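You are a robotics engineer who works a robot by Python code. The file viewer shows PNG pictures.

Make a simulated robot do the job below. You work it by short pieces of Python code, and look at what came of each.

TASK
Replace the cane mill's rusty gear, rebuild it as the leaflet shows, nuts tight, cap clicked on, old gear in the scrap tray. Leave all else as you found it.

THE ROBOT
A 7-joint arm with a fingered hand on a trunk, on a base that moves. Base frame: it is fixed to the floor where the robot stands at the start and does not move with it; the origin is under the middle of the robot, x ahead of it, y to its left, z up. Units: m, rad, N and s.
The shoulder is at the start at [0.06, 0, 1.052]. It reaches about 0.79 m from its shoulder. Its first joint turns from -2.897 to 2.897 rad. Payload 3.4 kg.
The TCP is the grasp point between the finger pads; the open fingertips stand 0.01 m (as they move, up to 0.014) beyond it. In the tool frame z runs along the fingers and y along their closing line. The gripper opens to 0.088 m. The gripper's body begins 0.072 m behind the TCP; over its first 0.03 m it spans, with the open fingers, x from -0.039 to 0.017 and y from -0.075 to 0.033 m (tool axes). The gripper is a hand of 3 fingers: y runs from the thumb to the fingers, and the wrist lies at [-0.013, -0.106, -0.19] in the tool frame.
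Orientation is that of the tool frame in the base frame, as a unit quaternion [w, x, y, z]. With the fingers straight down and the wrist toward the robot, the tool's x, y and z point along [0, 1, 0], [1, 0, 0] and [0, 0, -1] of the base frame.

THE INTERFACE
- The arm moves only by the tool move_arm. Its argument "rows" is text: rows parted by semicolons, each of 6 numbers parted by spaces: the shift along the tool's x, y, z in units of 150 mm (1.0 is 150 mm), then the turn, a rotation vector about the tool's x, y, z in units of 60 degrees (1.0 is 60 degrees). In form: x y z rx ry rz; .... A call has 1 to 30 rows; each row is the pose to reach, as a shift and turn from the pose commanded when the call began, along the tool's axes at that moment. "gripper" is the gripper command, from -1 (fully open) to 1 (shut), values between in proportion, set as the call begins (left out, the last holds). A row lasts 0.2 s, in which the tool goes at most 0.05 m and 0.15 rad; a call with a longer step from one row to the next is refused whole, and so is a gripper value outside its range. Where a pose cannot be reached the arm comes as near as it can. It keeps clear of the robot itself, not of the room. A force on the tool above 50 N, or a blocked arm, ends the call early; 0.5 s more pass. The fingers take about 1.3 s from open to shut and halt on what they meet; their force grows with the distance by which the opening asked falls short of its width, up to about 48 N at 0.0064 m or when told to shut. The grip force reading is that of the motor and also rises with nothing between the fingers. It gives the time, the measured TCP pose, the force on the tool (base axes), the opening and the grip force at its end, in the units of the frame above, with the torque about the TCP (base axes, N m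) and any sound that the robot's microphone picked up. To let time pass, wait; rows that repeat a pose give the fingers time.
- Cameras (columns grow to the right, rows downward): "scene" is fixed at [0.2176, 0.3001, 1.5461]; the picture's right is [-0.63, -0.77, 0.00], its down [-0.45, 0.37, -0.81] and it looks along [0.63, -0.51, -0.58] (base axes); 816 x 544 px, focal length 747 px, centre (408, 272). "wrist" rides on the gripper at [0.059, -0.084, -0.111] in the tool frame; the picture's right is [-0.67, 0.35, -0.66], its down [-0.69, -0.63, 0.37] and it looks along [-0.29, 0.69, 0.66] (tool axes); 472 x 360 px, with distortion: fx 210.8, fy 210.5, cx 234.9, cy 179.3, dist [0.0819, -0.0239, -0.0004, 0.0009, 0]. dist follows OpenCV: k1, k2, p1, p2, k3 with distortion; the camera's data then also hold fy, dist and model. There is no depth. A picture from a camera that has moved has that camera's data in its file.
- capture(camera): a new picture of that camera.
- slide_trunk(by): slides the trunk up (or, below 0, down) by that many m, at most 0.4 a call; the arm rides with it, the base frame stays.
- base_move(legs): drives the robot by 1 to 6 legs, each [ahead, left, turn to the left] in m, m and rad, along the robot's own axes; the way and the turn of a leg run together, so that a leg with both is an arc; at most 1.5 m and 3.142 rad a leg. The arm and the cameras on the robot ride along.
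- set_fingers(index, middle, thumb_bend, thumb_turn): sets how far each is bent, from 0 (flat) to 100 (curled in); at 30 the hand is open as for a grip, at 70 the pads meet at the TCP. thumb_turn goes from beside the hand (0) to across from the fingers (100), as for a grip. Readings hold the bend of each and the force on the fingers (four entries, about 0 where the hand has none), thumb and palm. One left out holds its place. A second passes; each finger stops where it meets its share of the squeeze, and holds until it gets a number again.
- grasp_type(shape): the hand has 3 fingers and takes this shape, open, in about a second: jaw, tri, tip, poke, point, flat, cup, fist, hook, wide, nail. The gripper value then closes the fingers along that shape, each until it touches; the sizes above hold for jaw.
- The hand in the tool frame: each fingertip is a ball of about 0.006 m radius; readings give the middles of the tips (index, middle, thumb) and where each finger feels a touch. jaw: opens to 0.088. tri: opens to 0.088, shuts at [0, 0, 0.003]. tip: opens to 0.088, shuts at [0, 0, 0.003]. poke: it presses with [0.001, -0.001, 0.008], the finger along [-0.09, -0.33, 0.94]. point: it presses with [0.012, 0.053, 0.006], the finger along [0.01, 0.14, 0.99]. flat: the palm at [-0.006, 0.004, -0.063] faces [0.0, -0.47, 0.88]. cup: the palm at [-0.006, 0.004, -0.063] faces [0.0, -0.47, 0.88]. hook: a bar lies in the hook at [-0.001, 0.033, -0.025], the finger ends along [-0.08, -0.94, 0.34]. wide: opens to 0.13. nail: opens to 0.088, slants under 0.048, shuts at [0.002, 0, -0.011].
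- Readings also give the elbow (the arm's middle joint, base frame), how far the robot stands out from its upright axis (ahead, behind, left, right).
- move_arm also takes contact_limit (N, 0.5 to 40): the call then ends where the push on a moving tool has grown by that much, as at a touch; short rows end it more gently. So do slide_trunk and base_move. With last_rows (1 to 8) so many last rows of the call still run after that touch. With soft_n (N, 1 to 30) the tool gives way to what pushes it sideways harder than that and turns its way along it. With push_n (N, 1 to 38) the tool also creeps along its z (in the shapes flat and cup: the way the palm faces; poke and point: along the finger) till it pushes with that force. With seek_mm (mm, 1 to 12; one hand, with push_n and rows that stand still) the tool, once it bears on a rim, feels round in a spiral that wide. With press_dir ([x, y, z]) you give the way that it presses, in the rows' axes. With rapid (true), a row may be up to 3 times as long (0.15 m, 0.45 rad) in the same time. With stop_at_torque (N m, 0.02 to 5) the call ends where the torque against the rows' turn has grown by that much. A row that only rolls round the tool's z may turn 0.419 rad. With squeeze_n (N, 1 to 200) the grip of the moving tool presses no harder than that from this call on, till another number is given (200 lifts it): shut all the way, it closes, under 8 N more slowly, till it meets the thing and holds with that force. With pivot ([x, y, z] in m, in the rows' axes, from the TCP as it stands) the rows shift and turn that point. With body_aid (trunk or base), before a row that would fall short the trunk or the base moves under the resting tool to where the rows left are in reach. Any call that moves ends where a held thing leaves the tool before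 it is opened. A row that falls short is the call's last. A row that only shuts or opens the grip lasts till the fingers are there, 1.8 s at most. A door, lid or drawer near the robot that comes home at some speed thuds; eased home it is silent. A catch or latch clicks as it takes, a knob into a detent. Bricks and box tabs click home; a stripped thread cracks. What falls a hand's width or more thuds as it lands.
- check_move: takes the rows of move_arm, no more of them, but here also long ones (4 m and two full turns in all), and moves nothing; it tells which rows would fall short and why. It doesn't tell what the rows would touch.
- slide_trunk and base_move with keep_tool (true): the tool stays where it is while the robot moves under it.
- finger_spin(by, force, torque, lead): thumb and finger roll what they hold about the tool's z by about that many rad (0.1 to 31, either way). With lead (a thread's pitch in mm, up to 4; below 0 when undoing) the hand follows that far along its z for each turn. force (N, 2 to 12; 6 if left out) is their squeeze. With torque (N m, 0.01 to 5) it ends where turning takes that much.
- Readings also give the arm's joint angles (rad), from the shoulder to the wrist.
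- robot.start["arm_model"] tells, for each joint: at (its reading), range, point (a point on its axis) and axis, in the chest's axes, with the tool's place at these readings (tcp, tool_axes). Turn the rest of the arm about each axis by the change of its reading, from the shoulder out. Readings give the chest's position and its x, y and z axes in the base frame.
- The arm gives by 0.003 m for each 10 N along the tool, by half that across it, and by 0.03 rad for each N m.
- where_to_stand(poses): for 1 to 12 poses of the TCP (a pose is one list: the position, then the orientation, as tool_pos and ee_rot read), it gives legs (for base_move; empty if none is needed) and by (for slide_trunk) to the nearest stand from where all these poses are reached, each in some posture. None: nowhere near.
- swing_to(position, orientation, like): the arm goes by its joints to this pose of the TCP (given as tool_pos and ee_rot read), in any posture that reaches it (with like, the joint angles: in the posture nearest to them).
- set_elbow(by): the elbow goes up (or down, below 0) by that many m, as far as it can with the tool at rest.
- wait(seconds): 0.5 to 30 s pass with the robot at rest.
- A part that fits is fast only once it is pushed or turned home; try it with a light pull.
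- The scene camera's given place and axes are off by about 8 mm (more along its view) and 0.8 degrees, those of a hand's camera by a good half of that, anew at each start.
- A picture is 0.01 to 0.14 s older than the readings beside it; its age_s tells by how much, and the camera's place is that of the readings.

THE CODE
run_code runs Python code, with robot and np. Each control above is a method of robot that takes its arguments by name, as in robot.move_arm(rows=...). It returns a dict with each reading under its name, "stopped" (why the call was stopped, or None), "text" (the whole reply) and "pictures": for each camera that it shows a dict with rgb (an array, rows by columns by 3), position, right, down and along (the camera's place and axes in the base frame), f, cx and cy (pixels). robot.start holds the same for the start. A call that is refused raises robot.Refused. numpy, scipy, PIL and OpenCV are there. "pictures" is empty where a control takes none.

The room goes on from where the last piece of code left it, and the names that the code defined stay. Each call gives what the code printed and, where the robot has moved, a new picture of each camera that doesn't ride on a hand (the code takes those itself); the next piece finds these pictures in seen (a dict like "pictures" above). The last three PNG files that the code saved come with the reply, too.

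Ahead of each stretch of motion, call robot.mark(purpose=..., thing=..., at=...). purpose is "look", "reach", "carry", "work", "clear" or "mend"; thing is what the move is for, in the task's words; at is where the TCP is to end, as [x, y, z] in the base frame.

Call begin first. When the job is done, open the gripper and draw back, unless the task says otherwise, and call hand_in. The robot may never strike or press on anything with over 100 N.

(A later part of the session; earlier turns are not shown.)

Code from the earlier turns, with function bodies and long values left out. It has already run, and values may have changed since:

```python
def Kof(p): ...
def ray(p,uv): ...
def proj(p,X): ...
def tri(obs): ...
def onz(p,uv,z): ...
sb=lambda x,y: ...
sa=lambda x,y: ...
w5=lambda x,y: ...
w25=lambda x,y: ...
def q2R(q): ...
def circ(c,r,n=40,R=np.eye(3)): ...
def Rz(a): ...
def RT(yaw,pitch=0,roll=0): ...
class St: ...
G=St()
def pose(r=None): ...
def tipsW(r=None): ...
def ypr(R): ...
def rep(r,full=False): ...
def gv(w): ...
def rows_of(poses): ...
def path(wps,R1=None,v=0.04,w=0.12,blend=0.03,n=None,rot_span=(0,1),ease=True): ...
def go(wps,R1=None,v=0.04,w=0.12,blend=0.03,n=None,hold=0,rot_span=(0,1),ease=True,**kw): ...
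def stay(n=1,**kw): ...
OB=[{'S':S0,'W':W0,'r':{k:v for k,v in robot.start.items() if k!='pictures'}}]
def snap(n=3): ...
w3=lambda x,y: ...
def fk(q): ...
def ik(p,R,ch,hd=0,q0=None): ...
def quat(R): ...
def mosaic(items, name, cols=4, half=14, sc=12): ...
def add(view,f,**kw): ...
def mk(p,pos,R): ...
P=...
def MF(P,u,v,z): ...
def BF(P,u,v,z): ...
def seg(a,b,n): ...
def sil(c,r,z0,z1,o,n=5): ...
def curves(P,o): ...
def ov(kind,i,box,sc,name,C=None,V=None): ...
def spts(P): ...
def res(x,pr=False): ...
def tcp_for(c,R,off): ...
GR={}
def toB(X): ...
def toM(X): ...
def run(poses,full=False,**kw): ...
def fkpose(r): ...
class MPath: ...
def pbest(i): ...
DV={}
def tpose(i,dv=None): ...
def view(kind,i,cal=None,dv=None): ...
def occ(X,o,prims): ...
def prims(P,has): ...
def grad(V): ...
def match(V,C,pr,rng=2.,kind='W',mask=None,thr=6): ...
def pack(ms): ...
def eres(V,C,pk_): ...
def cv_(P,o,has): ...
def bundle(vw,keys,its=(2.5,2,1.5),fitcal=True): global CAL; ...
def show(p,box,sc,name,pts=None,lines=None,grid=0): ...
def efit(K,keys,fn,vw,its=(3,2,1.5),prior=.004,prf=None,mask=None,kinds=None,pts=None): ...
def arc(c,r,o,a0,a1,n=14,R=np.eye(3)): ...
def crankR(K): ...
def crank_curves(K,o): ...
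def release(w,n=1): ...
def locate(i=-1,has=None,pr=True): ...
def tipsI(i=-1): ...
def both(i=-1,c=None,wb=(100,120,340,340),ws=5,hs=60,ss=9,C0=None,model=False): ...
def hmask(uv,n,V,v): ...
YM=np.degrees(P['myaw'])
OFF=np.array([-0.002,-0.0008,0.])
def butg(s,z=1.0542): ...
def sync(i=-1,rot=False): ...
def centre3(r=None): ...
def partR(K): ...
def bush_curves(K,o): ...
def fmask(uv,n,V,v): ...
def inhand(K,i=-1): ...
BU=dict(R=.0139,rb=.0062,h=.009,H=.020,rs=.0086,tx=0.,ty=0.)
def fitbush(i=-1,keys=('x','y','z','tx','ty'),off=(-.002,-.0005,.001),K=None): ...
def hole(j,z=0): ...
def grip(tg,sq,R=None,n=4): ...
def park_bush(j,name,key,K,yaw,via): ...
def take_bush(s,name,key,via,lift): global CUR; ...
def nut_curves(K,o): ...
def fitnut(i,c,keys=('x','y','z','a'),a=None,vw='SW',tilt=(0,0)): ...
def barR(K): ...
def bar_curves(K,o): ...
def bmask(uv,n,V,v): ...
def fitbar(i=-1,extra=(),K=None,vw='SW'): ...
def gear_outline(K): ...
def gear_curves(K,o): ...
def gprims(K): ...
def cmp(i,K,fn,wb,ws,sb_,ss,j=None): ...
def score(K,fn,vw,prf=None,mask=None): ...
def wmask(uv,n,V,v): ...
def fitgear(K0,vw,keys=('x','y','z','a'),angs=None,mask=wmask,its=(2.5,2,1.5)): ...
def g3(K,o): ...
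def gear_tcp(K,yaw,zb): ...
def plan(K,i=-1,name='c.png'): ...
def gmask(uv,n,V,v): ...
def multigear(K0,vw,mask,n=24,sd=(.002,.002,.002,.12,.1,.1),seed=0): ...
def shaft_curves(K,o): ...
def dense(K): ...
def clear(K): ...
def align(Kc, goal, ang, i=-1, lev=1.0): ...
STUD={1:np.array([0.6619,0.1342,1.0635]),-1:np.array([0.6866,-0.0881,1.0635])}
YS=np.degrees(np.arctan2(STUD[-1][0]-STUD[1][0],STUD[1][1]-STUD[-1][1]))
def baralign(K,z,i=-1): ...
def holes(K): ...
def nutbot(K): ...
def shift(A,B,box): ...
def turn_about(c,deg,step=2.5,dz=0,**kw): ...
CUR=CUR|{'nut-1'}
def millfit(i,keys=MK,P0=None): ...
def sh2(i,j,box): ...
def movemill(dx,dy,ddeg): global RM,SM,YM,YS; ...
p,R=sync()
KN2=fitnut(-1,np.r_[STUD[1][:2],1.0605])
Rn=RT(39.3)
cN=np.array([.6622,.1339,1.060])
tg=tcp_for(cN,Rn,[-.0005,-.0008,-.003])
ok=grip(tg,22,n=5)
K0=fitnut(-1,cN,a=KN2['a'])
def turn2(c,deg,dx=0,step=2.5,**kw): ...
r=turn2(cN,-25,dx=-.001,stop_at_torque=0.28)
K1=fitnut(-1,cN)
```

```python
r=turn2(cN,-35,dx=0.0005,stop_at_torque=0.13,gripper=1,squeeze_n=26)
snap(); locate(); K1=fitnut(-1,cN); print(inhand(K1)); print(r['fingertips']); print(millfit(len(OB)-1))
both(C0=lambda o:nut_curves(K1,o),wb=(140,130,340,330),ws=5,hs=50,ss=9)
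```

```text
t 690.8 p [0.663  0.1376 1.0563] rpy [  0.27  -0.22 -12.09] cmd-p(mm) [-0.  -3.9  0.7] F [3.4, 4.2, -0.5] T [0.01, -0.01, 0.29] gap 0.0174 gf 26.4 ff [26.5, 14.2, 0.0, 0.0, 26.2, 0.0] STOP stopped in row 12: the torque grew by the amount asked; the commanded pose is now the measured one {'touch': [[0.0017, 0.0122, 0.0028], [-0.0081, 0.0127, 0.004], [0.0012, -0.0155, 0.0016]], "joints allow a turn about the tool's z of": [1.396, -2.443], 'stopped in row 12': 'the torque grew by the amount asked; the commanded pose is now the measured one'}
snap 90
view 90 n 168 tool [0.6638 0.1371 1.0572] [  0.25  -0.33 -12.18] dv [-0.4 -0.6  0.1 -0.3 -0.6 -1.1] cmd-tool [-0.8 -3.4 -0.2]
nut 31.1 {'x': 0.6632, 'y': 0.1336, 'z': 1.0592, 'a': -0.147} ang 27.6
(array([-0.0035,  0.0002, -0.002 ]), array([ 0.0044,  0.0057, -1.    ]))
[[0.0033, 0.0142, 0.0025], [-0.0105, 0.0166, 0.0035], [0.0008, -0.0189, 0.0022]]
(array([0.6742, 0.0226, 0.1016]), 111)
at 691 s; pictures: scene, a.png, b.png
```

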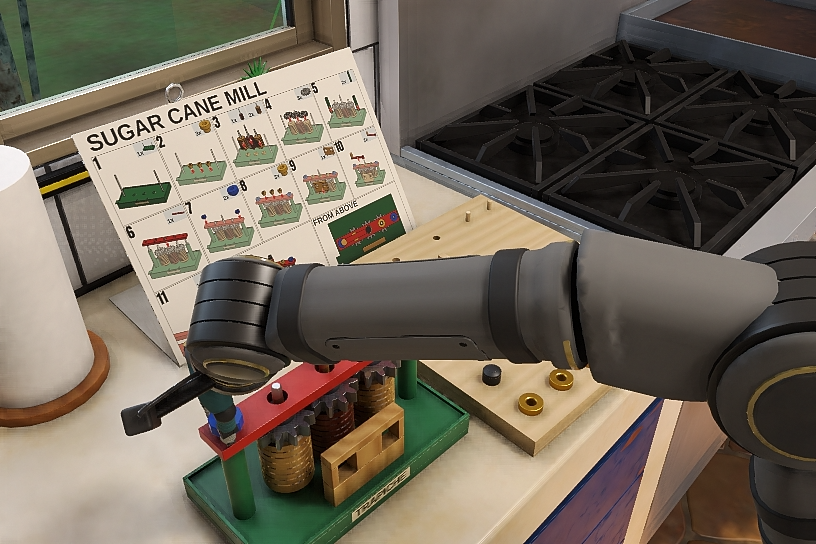

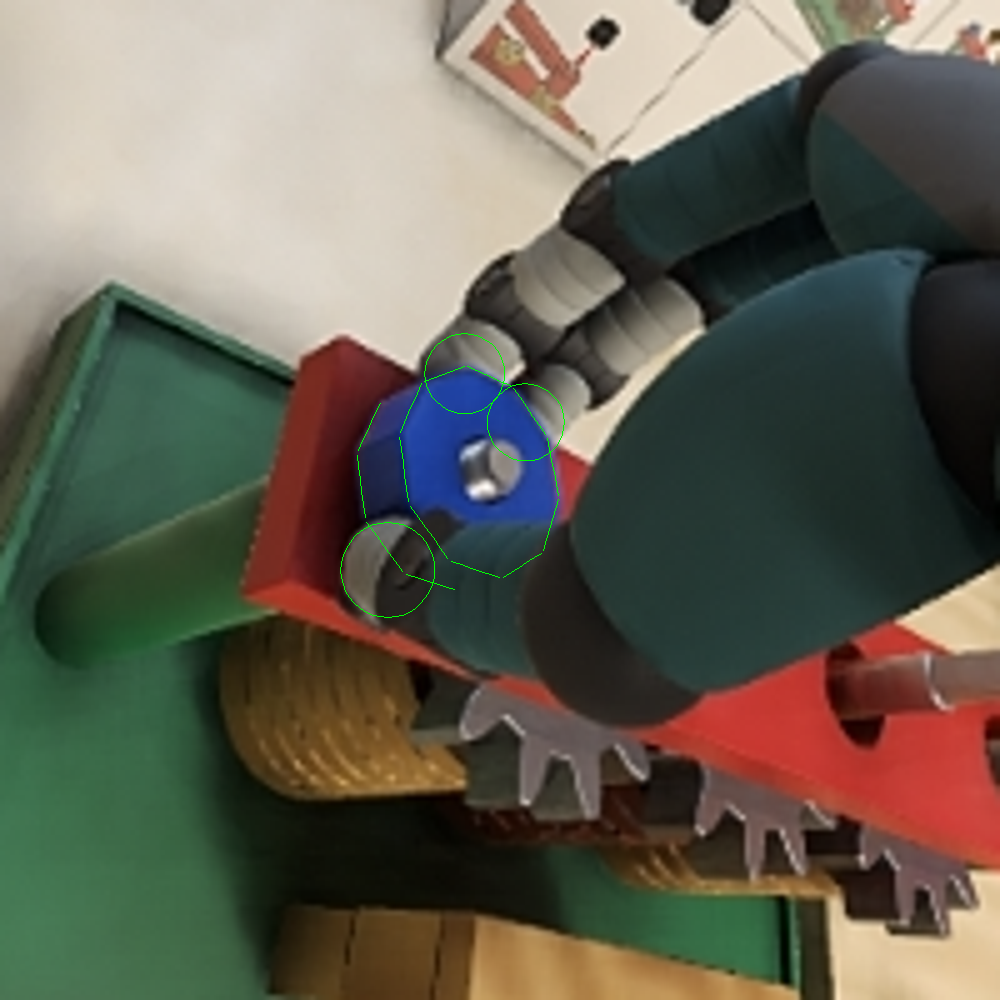

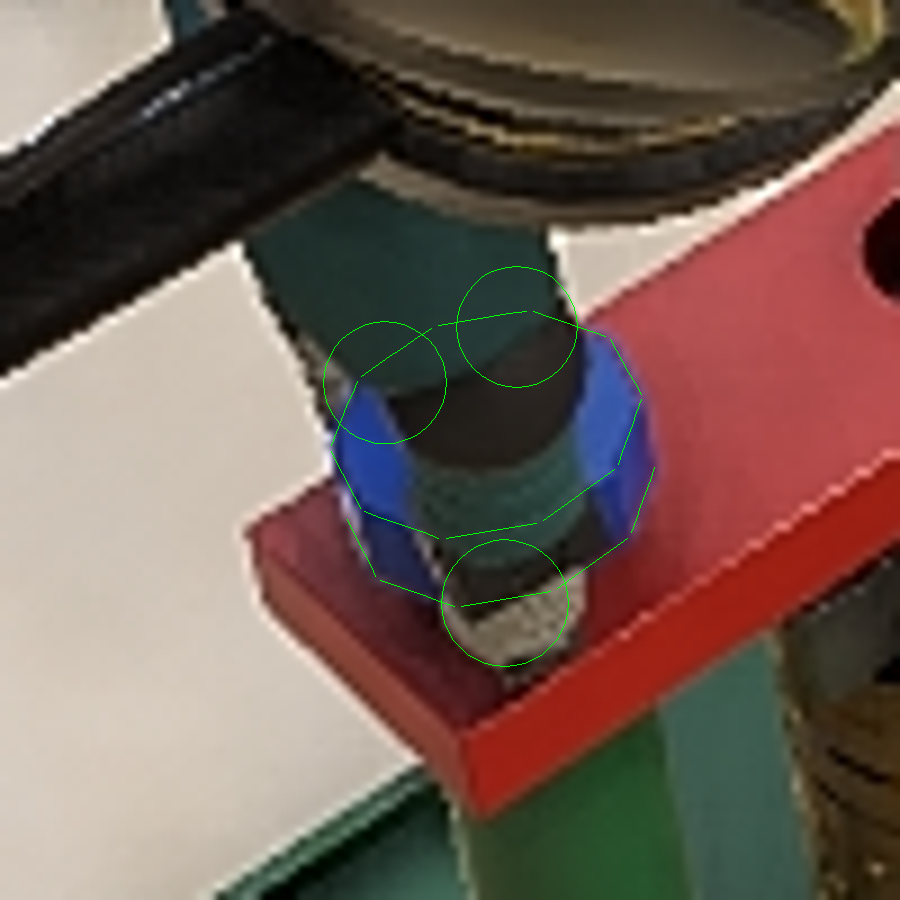

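```python
G.cp,G.cR=tpose(-1)
robot.mark(purpose='clear',thing='nut',at=list(G.cp+[0,0,.07]))
release(0.046); CUR=CUR|{'nut1'}
snap(); p,R=sync(); G.cR=R; K1=fitnut(-1,cN)
Rb=RT(-8); tg=tcp_for(hole(0,.0108),Rb,OFF); print(tg,OFF,GR['bu1_park'])
robot.mark(purpose='reach',thing='bushing',at=list(tg))
go([np.r_[G.cp[:2],1.13],np.r_[tg[:2],1.12],tg+[0,0,.03]],Rb,v=0.045,blend=[0.04,0.07],rot_span=(.15,.85))
snap(); locate(); c=hole(0,.0092); KU=fitbush(K=dict(BU,x=c[0],y=c[1],z=c[2]),keys=('x','y','z')); print(c)
both(C0=lambda o:bush_curves(KU,o),wb=(0,0,472,360),ws=2.5,hs=70,ss=7)
```

```text
t 693.3 p [0.6625 0.1373 1.0565] rpy [  0.27  -0.22 -12.02] cmd-p(mm) [ 1.3 -0.2  0.7] F [0.1, 0.1, 0.1] T [0.03, -0.01, -0.02] gap 0.0466 gf 0.0 ff [0.0, 0.1, 0.0, 0.1, 0.1, 0.0]   {'mean force': [7.09, 4.02, 0.83], "joints allow a turn about the tool's z of": [1.396, -2.443]}
snap 91
view 91 n 113 tool [0.6639 0.1372 1.0572] [  0.2   -0.27 -12.07] dv [ 0.7 -0.4  0.8 -1.1 -0.5 -0. ] cmd-tool [-0.1 -0.1 -0. ]
nut 45.6 {'x': 0.6588, 'y': 0.1347, 'z': 1.0604, 'a': 0.3467} ang 19.9
[ 0.5825 -0.1804  0.9356] [-0.002  -0.0008  0.    ] {'cp': array([ 0.5828, -0.1783,  0.9356]), 'cR': array([[ 0.1392,  0.9903,  0.    ],
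       [ 0.9903, -0.1392,  0.    ],
       [ 0.    ,  0.    , -1.    ]]), 'i': 30}
t 696.9 p [ 0.5776 -0.181   0.9665] rpy [-0.1   0.24 -8.92] cmd-p(mm) [ 4.9  0.6 -0.9] F [-0.3, -0.2, -0.1] T [0.02, -0.01, 0.01] gap 0.0466 gf 0.2 ff [0.1, 0.0, 0.0, 0.0, 0.1, 0.0]   {"joints allow a turn about the tool's z of": [0.0, 0.0]}
snap 92
view 92 n 236 tool [ 0.5778 -0.1804  0.9663] [-0.06  0.27 -8.81] dv [ 0.3  0.7 -0.4  0.4  0.6  1.2] cmd-tool [ 4.8  0.1 -0.8]
n [78, 80] cost 52.4 {'x': 0.5829, 'y': -0.1836, 'z': 0.9328}
in hand [-0.0024  0.0057  0.0335] [-0.001  -0.0047 -1.    ] tip [-0.0023  0.0058  0.0535]
[ 0.5815 -0.1822  0.934 ]
at 697 s; pictures: scene, a.png, b.png
```

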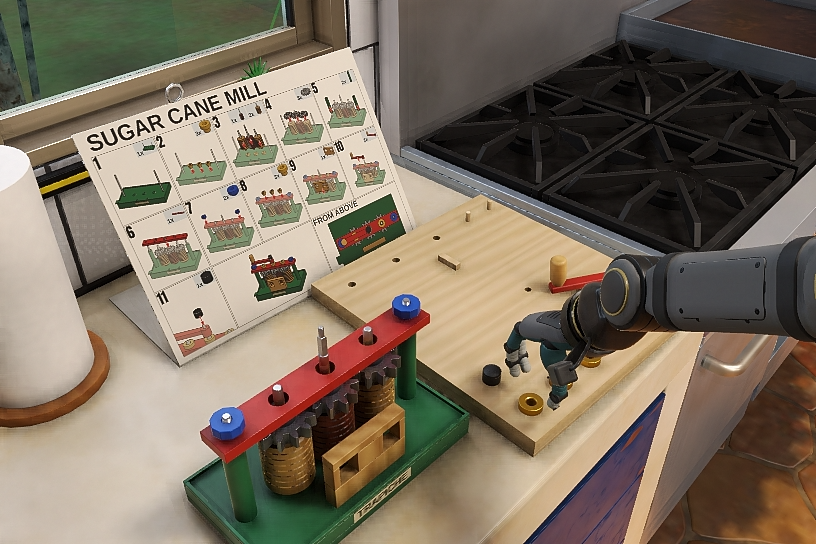

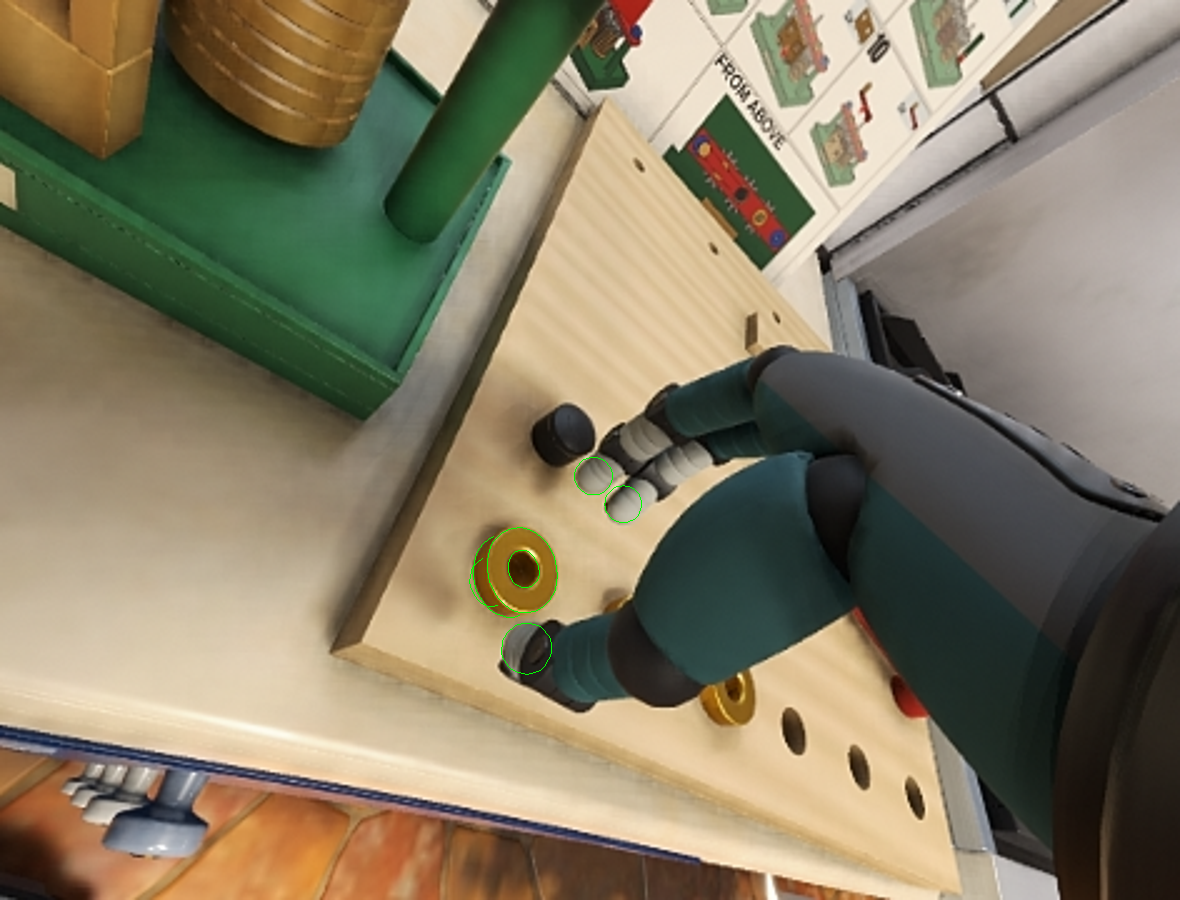

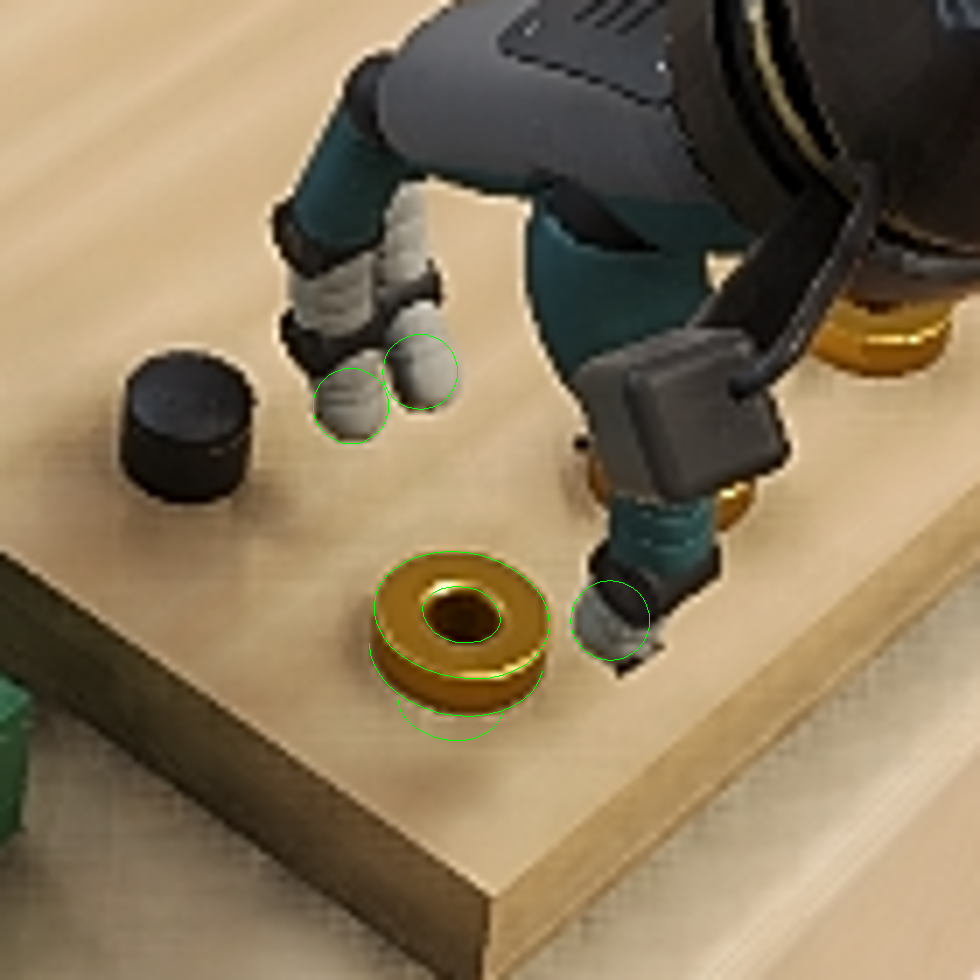

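```python
print(G.r['text'])
for i in (80,85,88,90,91,92):
    x,n=millfit(i); print(i,n,(x[:2]*1000).round(2),np.degrees(x[2]).round(2))
for nm,box in dict(cornerL=(180,465,205,500),cornerR=(450,400,475,440),postR=(394,350,420,402),postL=(225,490,260,522)).items(): print(nm,sh2(82,92,box))
cp0=G.cp.copy(); G.cp=tpose(-1)[0].copy()
print(robot.check_move(rows=rows_of([(tg+[0,0,.012],Rb),(tg,Rb)]))['text']); G.cp=cp0
for k in (20,25,30): print(OB[k]['r']['joint angles'],OB[k]['r']['elbow'],OB[k]['r']["joints allow a turn about the tool's z of"])
```

```text
time_s: 696.9
tool_pos: [0.5776, -0.181, 0.9665]
ee_rot: [-0.001, 0.76, 0.65, -0.002]
force: [-0.3, -0.2, -0.1]
ft_torque: [0.02, -0.01, 0.01]
finger_gap: 0.0466
gripper_force: 0.2
shape: jaw
bend: [49.0, 49.0, 49.0, 100.0]
finger forces: [0.1, 0.0, 0.0, 0.0, 0.1, 0.0]
fingertips: [[0.0052, 0.0287, 0.003], [-0.0091, 0.0293, 0.003], [0.0007, -0.0298, 0.0018]]
joint angles: [-0.353, -0.152, -0.728, 2.328, 0.157, 0.305, -0.386]
elbow: [0.2135, -0.0942, 1.3157]
joints allow a turn about the tool's z of: [0.0, 0.0]
trunk travel left (down, up): [-0.527, 0.063]
robot x, y, heading: [0.162, -0.0678, -0.002]
stands out: [0.473, 0.274, 0.269, 0.268]
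chest position: [0.161, -0.0689, 1.0522]
chest axes: [[1.0, -0.0015, 0.0005], [0.0015, 1.0, -0.0004], [-0.0005, 0.0004, 1.0]]
80 117 [674.22  22.47] 5.82
85 117 [674.2   22.58] 5.81
88 117 [674.2   22.57] 5.82
90 111 [674.21  22.56] 5.82
91 110 [672.48  23.07] 6.71
92 116 [672.45  23.13] 6.73
cornerL (array([0.5 , 3.17], dtype=float32), 0.977)
cornerR (array([ 0.42, -0.1 ], dtype=float32), 0.784)
postR (array([-0.39,  0.05], dtype=float32), 0.921)
postL (array([1.28, 2.21], dtype=float32), 0.937)
every row is in reach
fingertips at the last pose, as now bent (base frame): [[0.612, -0.18, 0.932], [0.61, -0.194, 0.932], [0.553, -0.176, 0.933]]
[0.403, 0.159, -0.216, 2.135, 0.55, 0.25, -0.66] [0.2866, -0.1045, 1.3058] [0.0, -3.142]
[0.197, 0.065, -0.34, 2.255, 0.749, 0.267, -0.939] [0.2692, -0.0881, 1.3131] [0.0, -3.316]
[-0.093, -0.023, -0.485, 2.349, 0.654, 0.234, -0.857] [0.2462, -0.0851, 1.315] [0.0, 0.0]
at 697 s; pictures: scene
```

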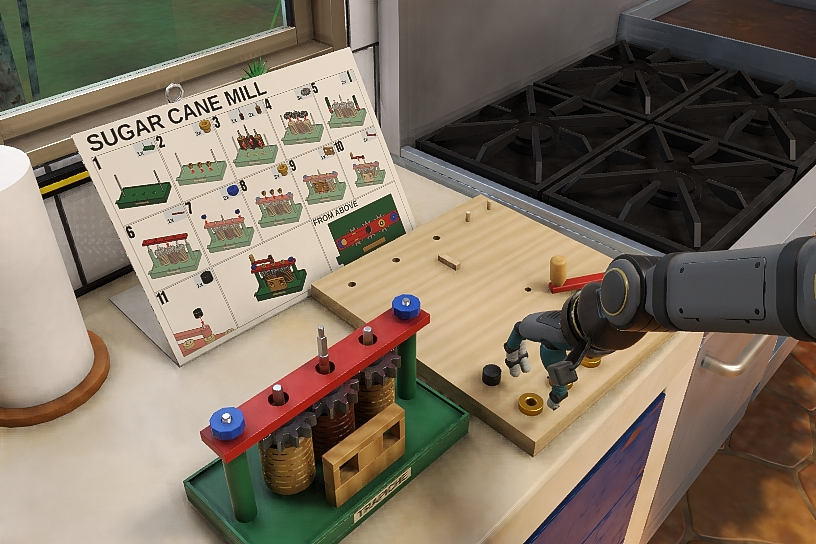

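```python
movemill(-.00176,.00055,0.91); print(P['mx'],P['my'],YM,YS)
for i in (91,92): DV.pop(i); locate(i)
c=hole(0,.0092); KU=fitbush(K=dict(BU,x=c[0],y=c[1],z=c[2]),keys=('x','y','z'))
def hs_curves(o,sh=None):
    C={}
    for s in(1,0,-1):
        C['h%d'%s]=circ(MF(P,0,s*P['pr'],1.044),.0096,24)
        if s: C['s%d'%s]=circ(MF(P,0,s*P['pr'],1.0576),.004,16)
    C['pin']=circ(MF(P,0,0,1.0955),.0025,12); C['r']=circ(MF(P,0,0,1.063),.0048,16)
    return C
V=view('S',92); ov('S',92,(255,310,385,415),9,'b.png',hs_curves(V['position']))
V=view('W',91); ov('W',91,(250,200,472,360),5,'a.png',hs_curves(V['position']))
```

```text
0.6724286068294327 0.02310583798458191 6.733308801935001 6.770191745909896
view 91 n 166 tool [0.6636 0.137  1.0571] [  0.18  -0.27 -12.08] dv [ 0.4 -0.6  0.7 -1.3 -0.4 -0.2] cmd-tool 
view 92 n 234 tool [ 0.5776 -0.1804  0.9662] [-0.09  0.25 -8.78] dv [ 0.2  0.7 -0.5 -0.2  0.2  1.8] cmd-tool [ 4.9  0.1 -0.7]
n [78, 82] cost 51.4 {'x': 0.5827, 'y': -0.1835, 'z': 0.9329}
in hand [-0.0022  0.0057  0.0333] [-0.0015 -0.0043 -1.    ] tip [-0.0022  0.0057  0.0533]
at 697 s; pictures: b.png, a.png
```

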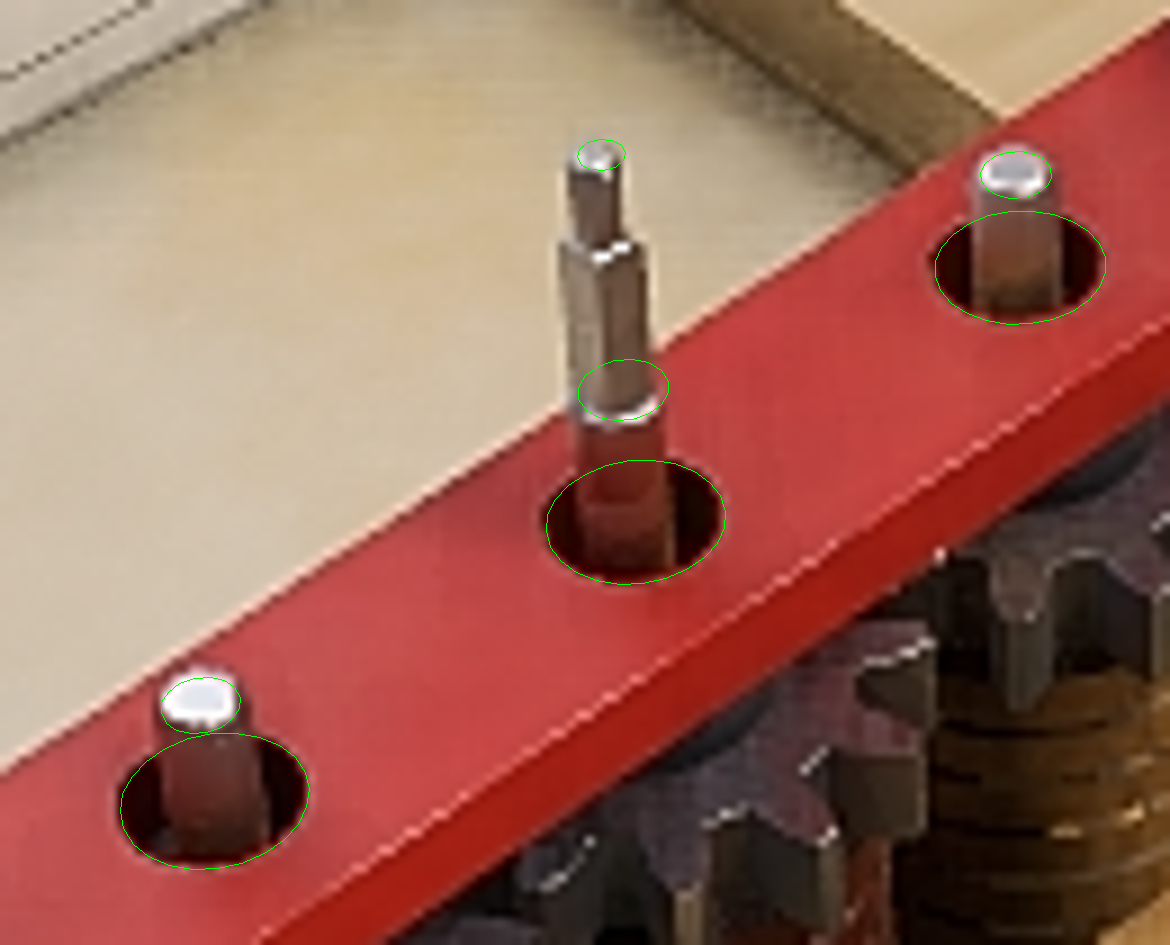

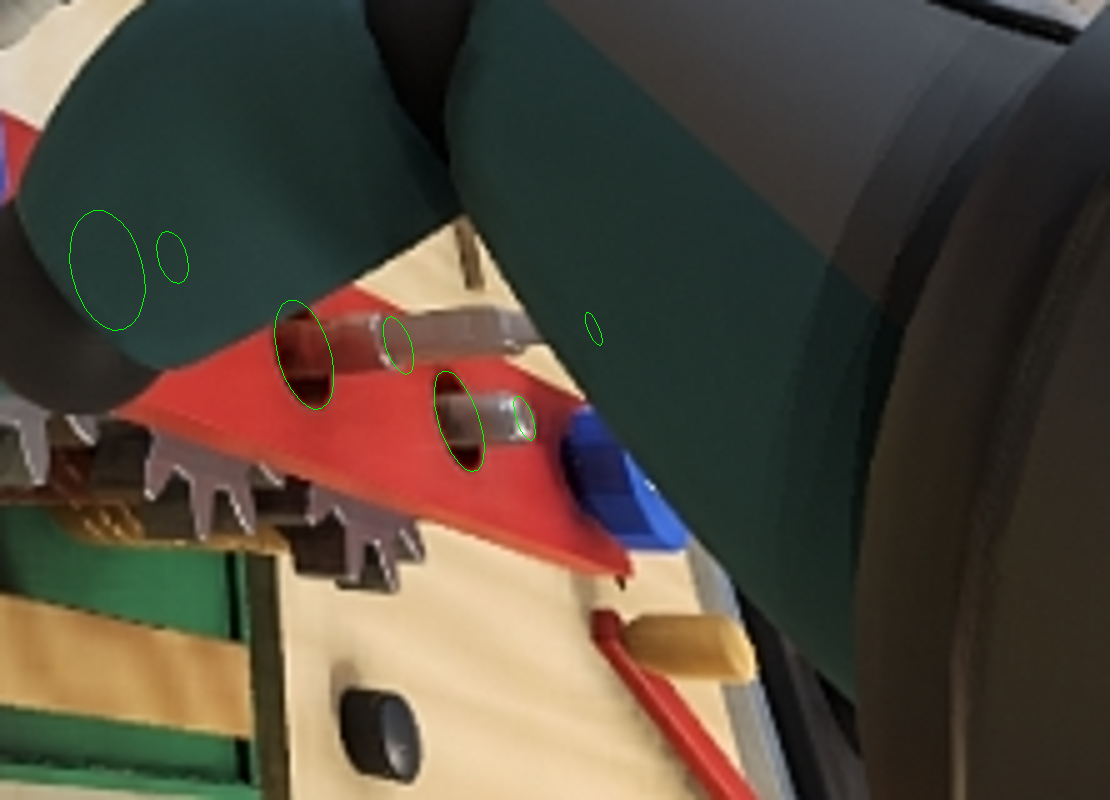

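```python
def pick_bush(c,yaw):
    Rb=RT(yaw); tg=tcp_for(np.r_[c[:2],.9352],Rb,OFF); p,R=sync(); G.cR=R
    go([tg+[0,0,.012],tg+[0,0,.001]],Rb,v=0.008,blend=.004,rot_span=(0,.6),gripper=gv(0.044))
    snap(); sync()
    ok=grip(tg,8,n=5); print(ok); snap(); locate()
    return ok
ok=pick_bush(np.array([.582,-.1828]),-8)
KU=fitbush(K=KU,keys=('x','y','z'))
if ok:
    robot.mark(purpose='carry',thing='bushing',at=list(butg(1,1.0538)))
    go(G.cp+[0,0,.028],v=0.008,contact_limit=5); snap(); locate(); KU=fitbush()
both(C0=lambda o:bush_curves(KU,o),wb=(140,130,340,330),ws=5,hs=50,ss=9)
```

```text
view 92 n 238 tool [ 0.5776 -0.1804  0.9663] [-0.08  0.25 -8.78] dv [ 0.2  0.7 -0.4 -0.1  0.3  1.8] cmd-tool [ 5.   0.1 -0.7]
t 698.4 p [ 0.5833 -0.1818  0.9363] rpy [ 0.42 -0.21 -7.87] cmd-p(mm) [-0.2  0.9 -0.1] F [0.3, 0.2, 1.4] T [-0.02, 0.01, -0.02] gap 0.0439 gf 0.1 ff [0.6, 0.6, 0.0, 0.1, 0.2, 0.0]   {'touch': [[0.009, 0.03, 0.0104], [-0.0083, 0.0266, 0.0097], None], "joints allow a turn about the tool's z of": [0.0, 0.0]}
snap 93
view 93 n 208 tool [ 0.5836 -0.1804  0.9357] [ 0.4  -0.1  -7.86] dv [ 0.1  1.1 -0.4 -0.2  1.2 -0.3] cmd-tool [-0.6 -0.5  0.5]
t 700.0 p [ 0.5834 -0.1824  0.9368] rpy [ 0.11 -0.4  -8.03] cmd-p(mm) [-0.3  1.5 -1.6] F [1.6, 0.8, 3.4] T [0.03, -0.03, 0.01] gap 0.0205 gf 8.0 ff [5.7, 0.5, 0.0, 0.1, 2.6, 0.0]   {'mean force': [1.04, -0.14, 3.75], 'touch': [[0.0075, 0.0118, 0.008], [-0.0067, 0.0089, 0.0025], [-0.0009, -0.017, 0.0026]], "joints allow a turn about the tool's z of": [0.0, 0.0]}
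False
snap 94
view 94 n 210 tool [ 0.5839 -0.1814  0.9363] [ 0.08 -0.25 -8.01] dv [0.3 1.2 0.  0.1 1.1 0.5] cmd-tool [-0.8  0.4 -1.1]
n [52, 60] cost 37.8 {'x': 0.5807, 'y': -0.1838, 'z': 0.9333}
in hand [-0.0028 -0.0028  0.003 ] [ 0.0013  0.0043 -1.    ] tip [-0.0028 -0.0029  0.023 ]
at 700 s; pictures: scene, a.png, b.png
```

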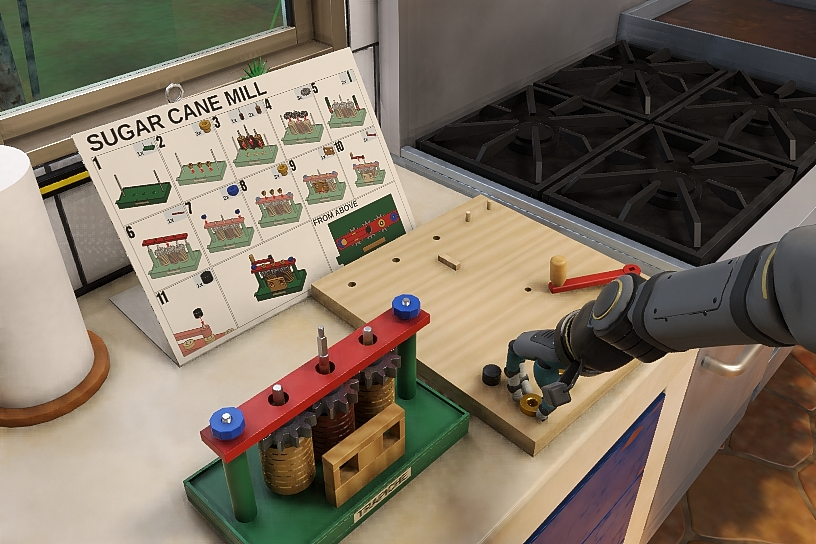

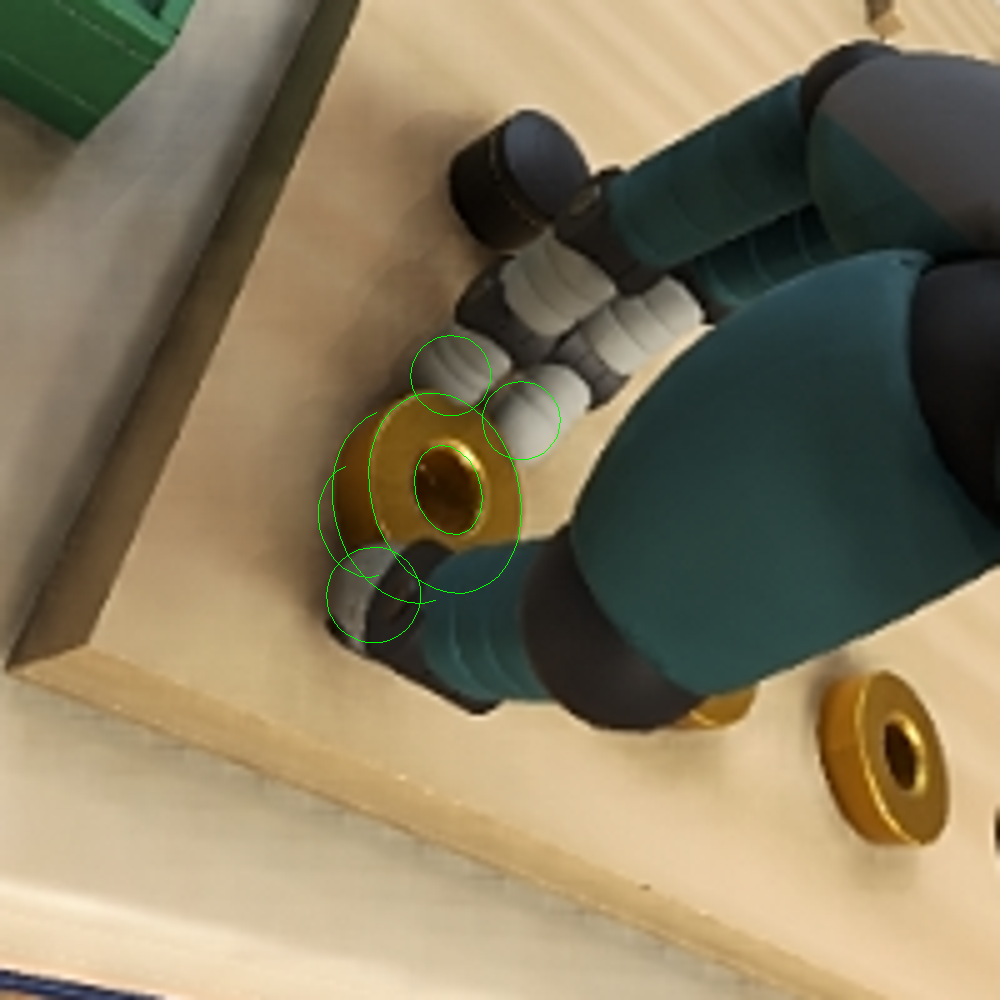

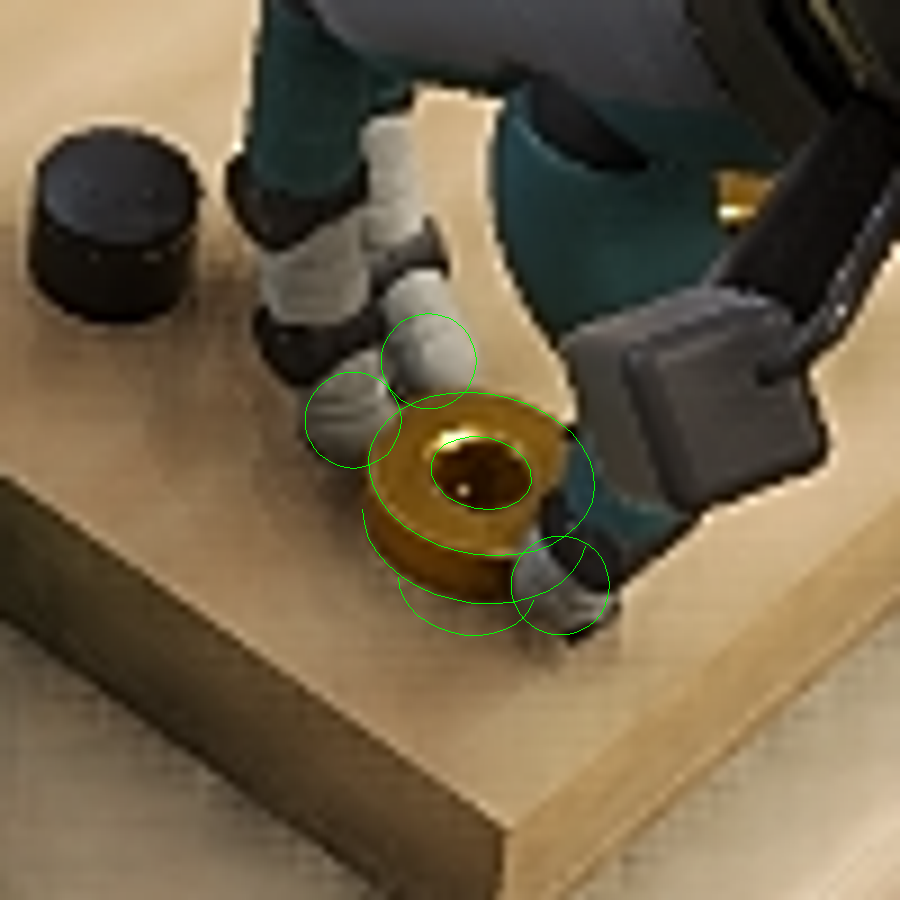

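```python
robot.mark(purpose='reach',thing='bushing',at=list(G.cp+[-.0012,-.0003,.0008]))
r=run([(G.cp+[-.0012,-.0003,.0008],G.cR)]*2,gripper=1,squeeze_n=8); print(r['fingertips'])
snap(); locate(); KU=fitbush(K=KU,keys=('x','y','z'))
for k in (17,18,19,20,22,23,24,25,27,28,29,30):
    print(k,OB[k]['r']['tool_pos'],OB[k]['r']['finger forces'],OB[k]['r'].get('touch'),OB[k]['r']['force'])
both(C0=lambda o:bush_curves(KU,o),wb=(140,130,340,330),ws=5,hs=50,ss=9)
```

```text
t 701.0 p [ 0.5811 -0.1818  0.9366] rpy [-0.08 -0.09 -8.03] cmd-p(mm) [ 0.8  0.6 -0.6] F [1.7, 1.1, 1.5] T [-0.01, -0.01, 0.0] gap 0.0175 gf 7.3 ff [6.2, 2.8, 0.0, 0.1, 6.5, 0.1]   {'touch': [[0.0037, 0.01, 0.0047], [-0.0073, 0.0108, 0.0022], [0.0004, -0.0154, 0.0034]], "joints allow a turn about the tool's z of": [0.0, 0.0]}
[[0.0047, 0.0141, 0.004], [-0.0102, 0.0138, 0.0033], [0.0005, -0.02, 0.003]]
snap 95
view 95 n 211 tool [ 0.5823 -0.1813  0.9365] [-0.02 -0.05 -7.97] dv [ 0.1  0.9 -0.4  0.7 -0.1  0.9] cmd-tool [-0.4  0.1 -0.5]
n [52, 51] cost 31.4 {'x': 0.5805, 'y': -0.1839, 'z': 0.9334}
in hand [-0.0028 -0.0015  0.0031] [-0.0004  0.0009 -1.    ] tip [-0.0027 -0.0015  0.0231]
17 [0.6834, -0.033, 1.0548] [8.0, 2.4, 0.0, 0.1, 6.8, 0.0] [[0.0057, 0.0149, 0.0083], [-0.0129, 0.0175, 0.0109], [-0.0028, -0.0191, 0.0066]] [1.6, -1.2, 0.8]
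18 [0.6809, -0.0324, 1.0859] [4.7, 1.5, 0.0, 0.0, 5.5, 0.0] [[0.0027, 0.0129, 0.0045], [-0.0068, 0.0115, 0.0019], [-0.0005, -0.0144, 0.0031]] [-0.1, -0.3, -0.3]
19 [0.5908, -0.2942, 0.9495] [4.6, 2.3, 0.0, 0.0, 5.3, 0.0] [[0.0028, 0.0114, 0.0039], [-0.0078, 0.0122, 0.0032], [-0.0003, -0.0132, 0.0015]] [-0.5, -0.4, -0.8]
20 [0.5907, -0.2924, 0.9357] [6.0, 2.3, 0.0, 0.0, 6.4, 0.1] [[0.0047, 0.0133, 0.0047], [-0.007, 0.0115, 0.0033], [-0.0009, -0.0147, 0.0023]] [0.3, 0.4, -0.2]
22 [0.6755, 0.0244, 1.0552] [2.3, 2.1, 0.1, 0.1, 4.6, 0.0] [[0.0077, 0.0164, 0.0077], [-0.0125, 0.0183, 0.0101], [0.0001, -0.0137, 0.0044]] [0.2, 1.2, 1.5]
23 [0.6756, 0.0257, 1.1285] [4.2, 2.5, 0.1, 0.1, 6.4, 0.0] [[0.0029, 0.0128, 0.0035], [-0.0069, 0.0135, 0.0037], [0.0002, -0.0119, 0.002]] [-0.1, -1.2, -1.2]
24 [0.5853, -0.2373, 0.9496] [4.1, 2.6, 0.0, 0.0, 6.2, 0.0] [[0.0039, 0.0129, 0.0026], [-0.0072, 0.0151, 0.0024], [0.0009, -0.0121, 0.0019]] [0.0, -0.6, -0.1]
25 [0.5848, -0.2368, 0.9344] [4.4, 2.4, 0.1, 0.0, 7.6, 0.0] [[0.0038, 0.0136, 0.0031], [-0.0077, 0.0136, 0.0023], [0.0009, -0.0134, 0.003]] [-1.0, 1.5, 1.1]
27 [0.6691, 0.0836, 1.0537] [1.3, 2.3, 0.0, 0.0, 1.8, 0.0] [[0.0062, 0.0153, 0.008], [-0.0132, 0.017, 0.0093], [-0.0008, -0.0158, 0.0053]] [1.7, 1.0, 1.0]
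28 [0.6703, 0.0832, 1.088] [3.2, 3.0, 0.0, 0.0, 6.2, 0.0] [[0.0024, 0.0119, 0.0035], [-0.0091, 0.013, 0.0026], [-0.0012, -0.0131, 0.002]] [-0.2, 0.1, -0.6]
29 [0.5836, -0.1781, 0.9491] [3.2, 2.9, 0.1, 0.0, 5.9, 0.0] [[0.0027, 0.0118, 0.0033], [-0.0085, 0.0132, 0.0034], [0.0009, -0.0137, 0.0015]] [0.5, 0.1, -0.3]
30 [0.5819, -0.1788, 0.9357] [3.7, 2.5, 0.0, 0.0, 6.7, 0.0] [[0.0043, 0.0119, 0.0037], [-0.0087, 0.013, 0.003], [0.0004, -0.0129, 0.0008]] [-1.0, 0.4, 0.9]
at 701 s; pictures: scene, a.png, b.png
```

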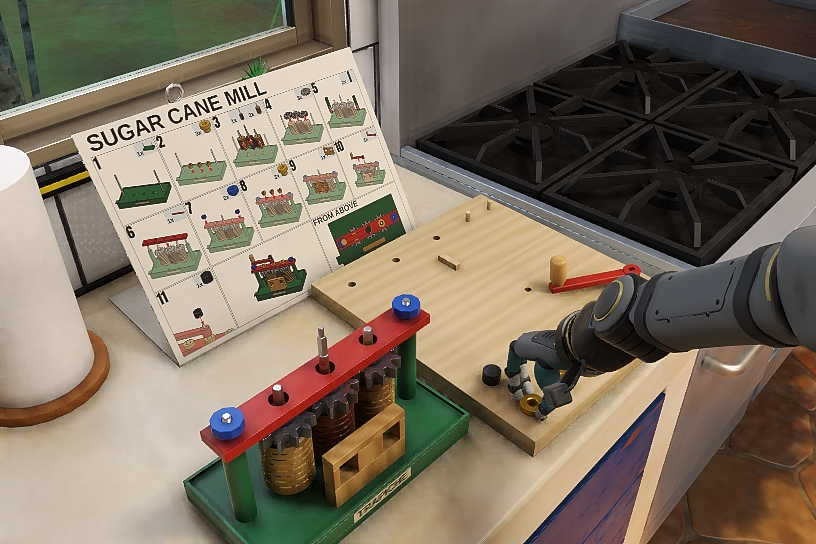

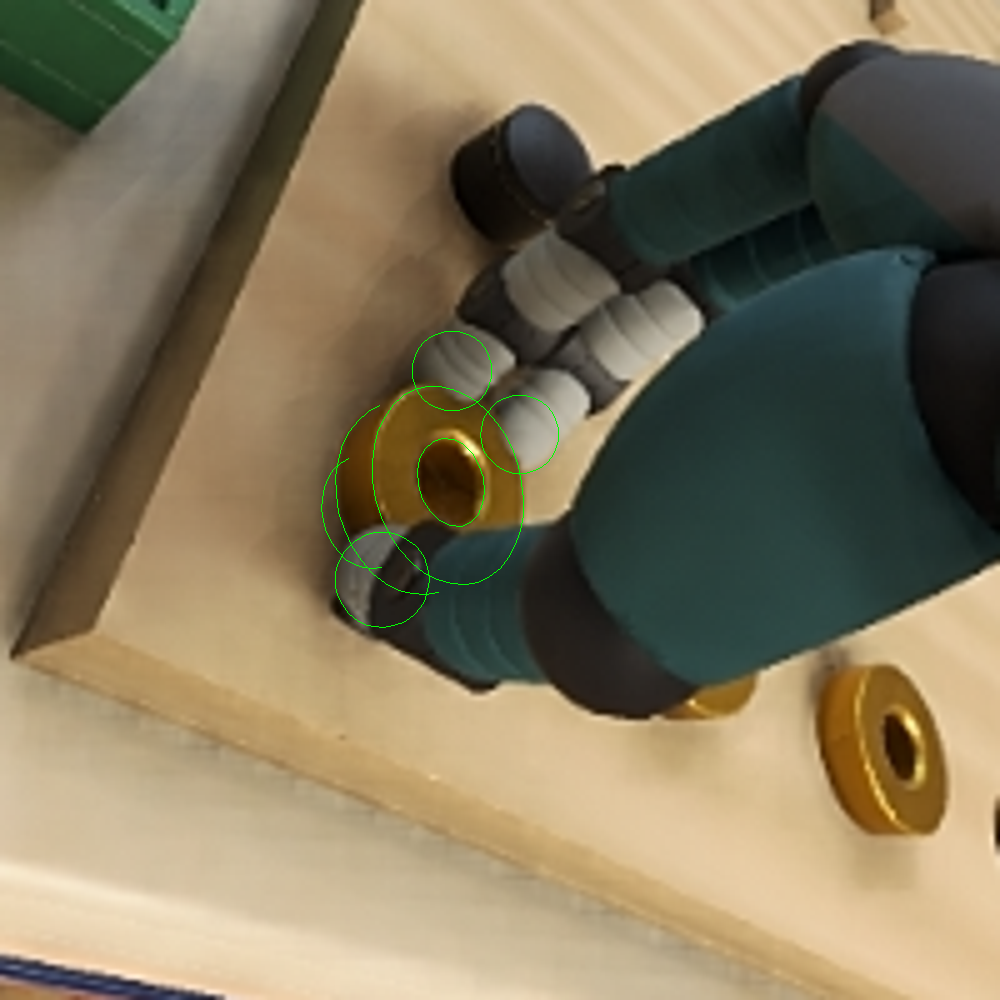

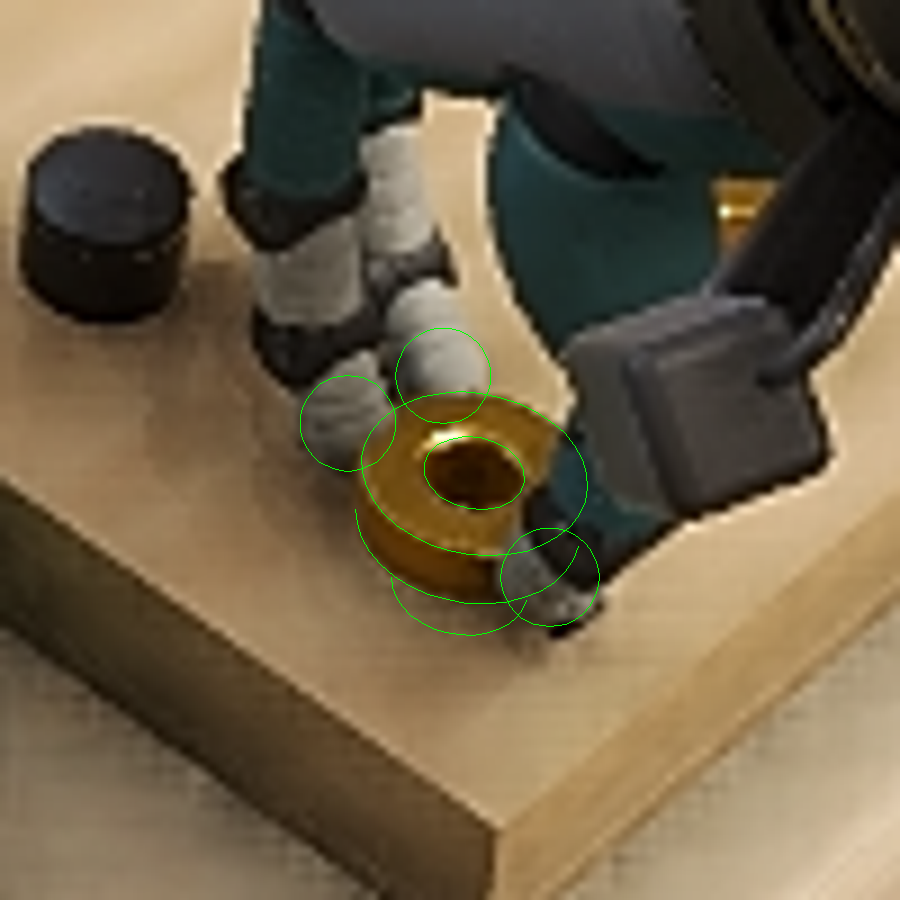

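```python
robot.mark(purpose='carry',thing='bushing',at=list(butg(1,1.055)))
go(G.cp+[0,0,.022],v=0.006,contact_limit=5); print(G.r['fingertips']); snap(); locate(); KU=fitbush(off=(-.0028,-.0015,.003))
both(C0=lambda o:bush_curves(KU,o),wb=(140,130,340,330),ws=5,hs=50,ss=9)
```

```text
t 702.5 p [ 0.5807 -0.1827  0.9579] rpy [-0.08 -0.09 -8.11] cmd-p(mm) [1.2 1.5 0.1] F [0.1, -0.3, -0.4] T [0.03, 0.0, 0.01] gap 0.0178 gf 5.8 ff [3.5, 2.6, 0.0, 0.1, 5.8, 0.0]   {'touch': [[0.0031, 0.0099, 0.0038], [-0.0074, 0.0098, 0.0031], [-0.0006, -0.0155, 0.0032]], "joints allow a turn about the tool's z of": [0.0, 0.0]}
[[0.0051, 0.0129, 0.004], [-0.0102, 0.0138, 0.0033], [0.0005, -0.02, 0.003]]
snap 96
view 96 n 228 tool [ 0.5817 -0.1814  0.9576] [ 0.01 -0.04 -8.  ] dv [ 0.6  0.9 -0.4  0.3  1.2  1.6] cmd-tool [0.1 0.2 0.4]
n [52, 49] cost 30.4 {'x': 0.5786, 'y': -0.1842, 'z': 0.9551, 'tx': 0.0345, 'ty': -0.0166}
in hand [-0.0032 -0.0027  0.0026] [-0.0363 -0.0111 -0.9993] tip [-0.0025 -0.0025  0.0226]
at 702 s; pictures: scene, a.png, b.png
```

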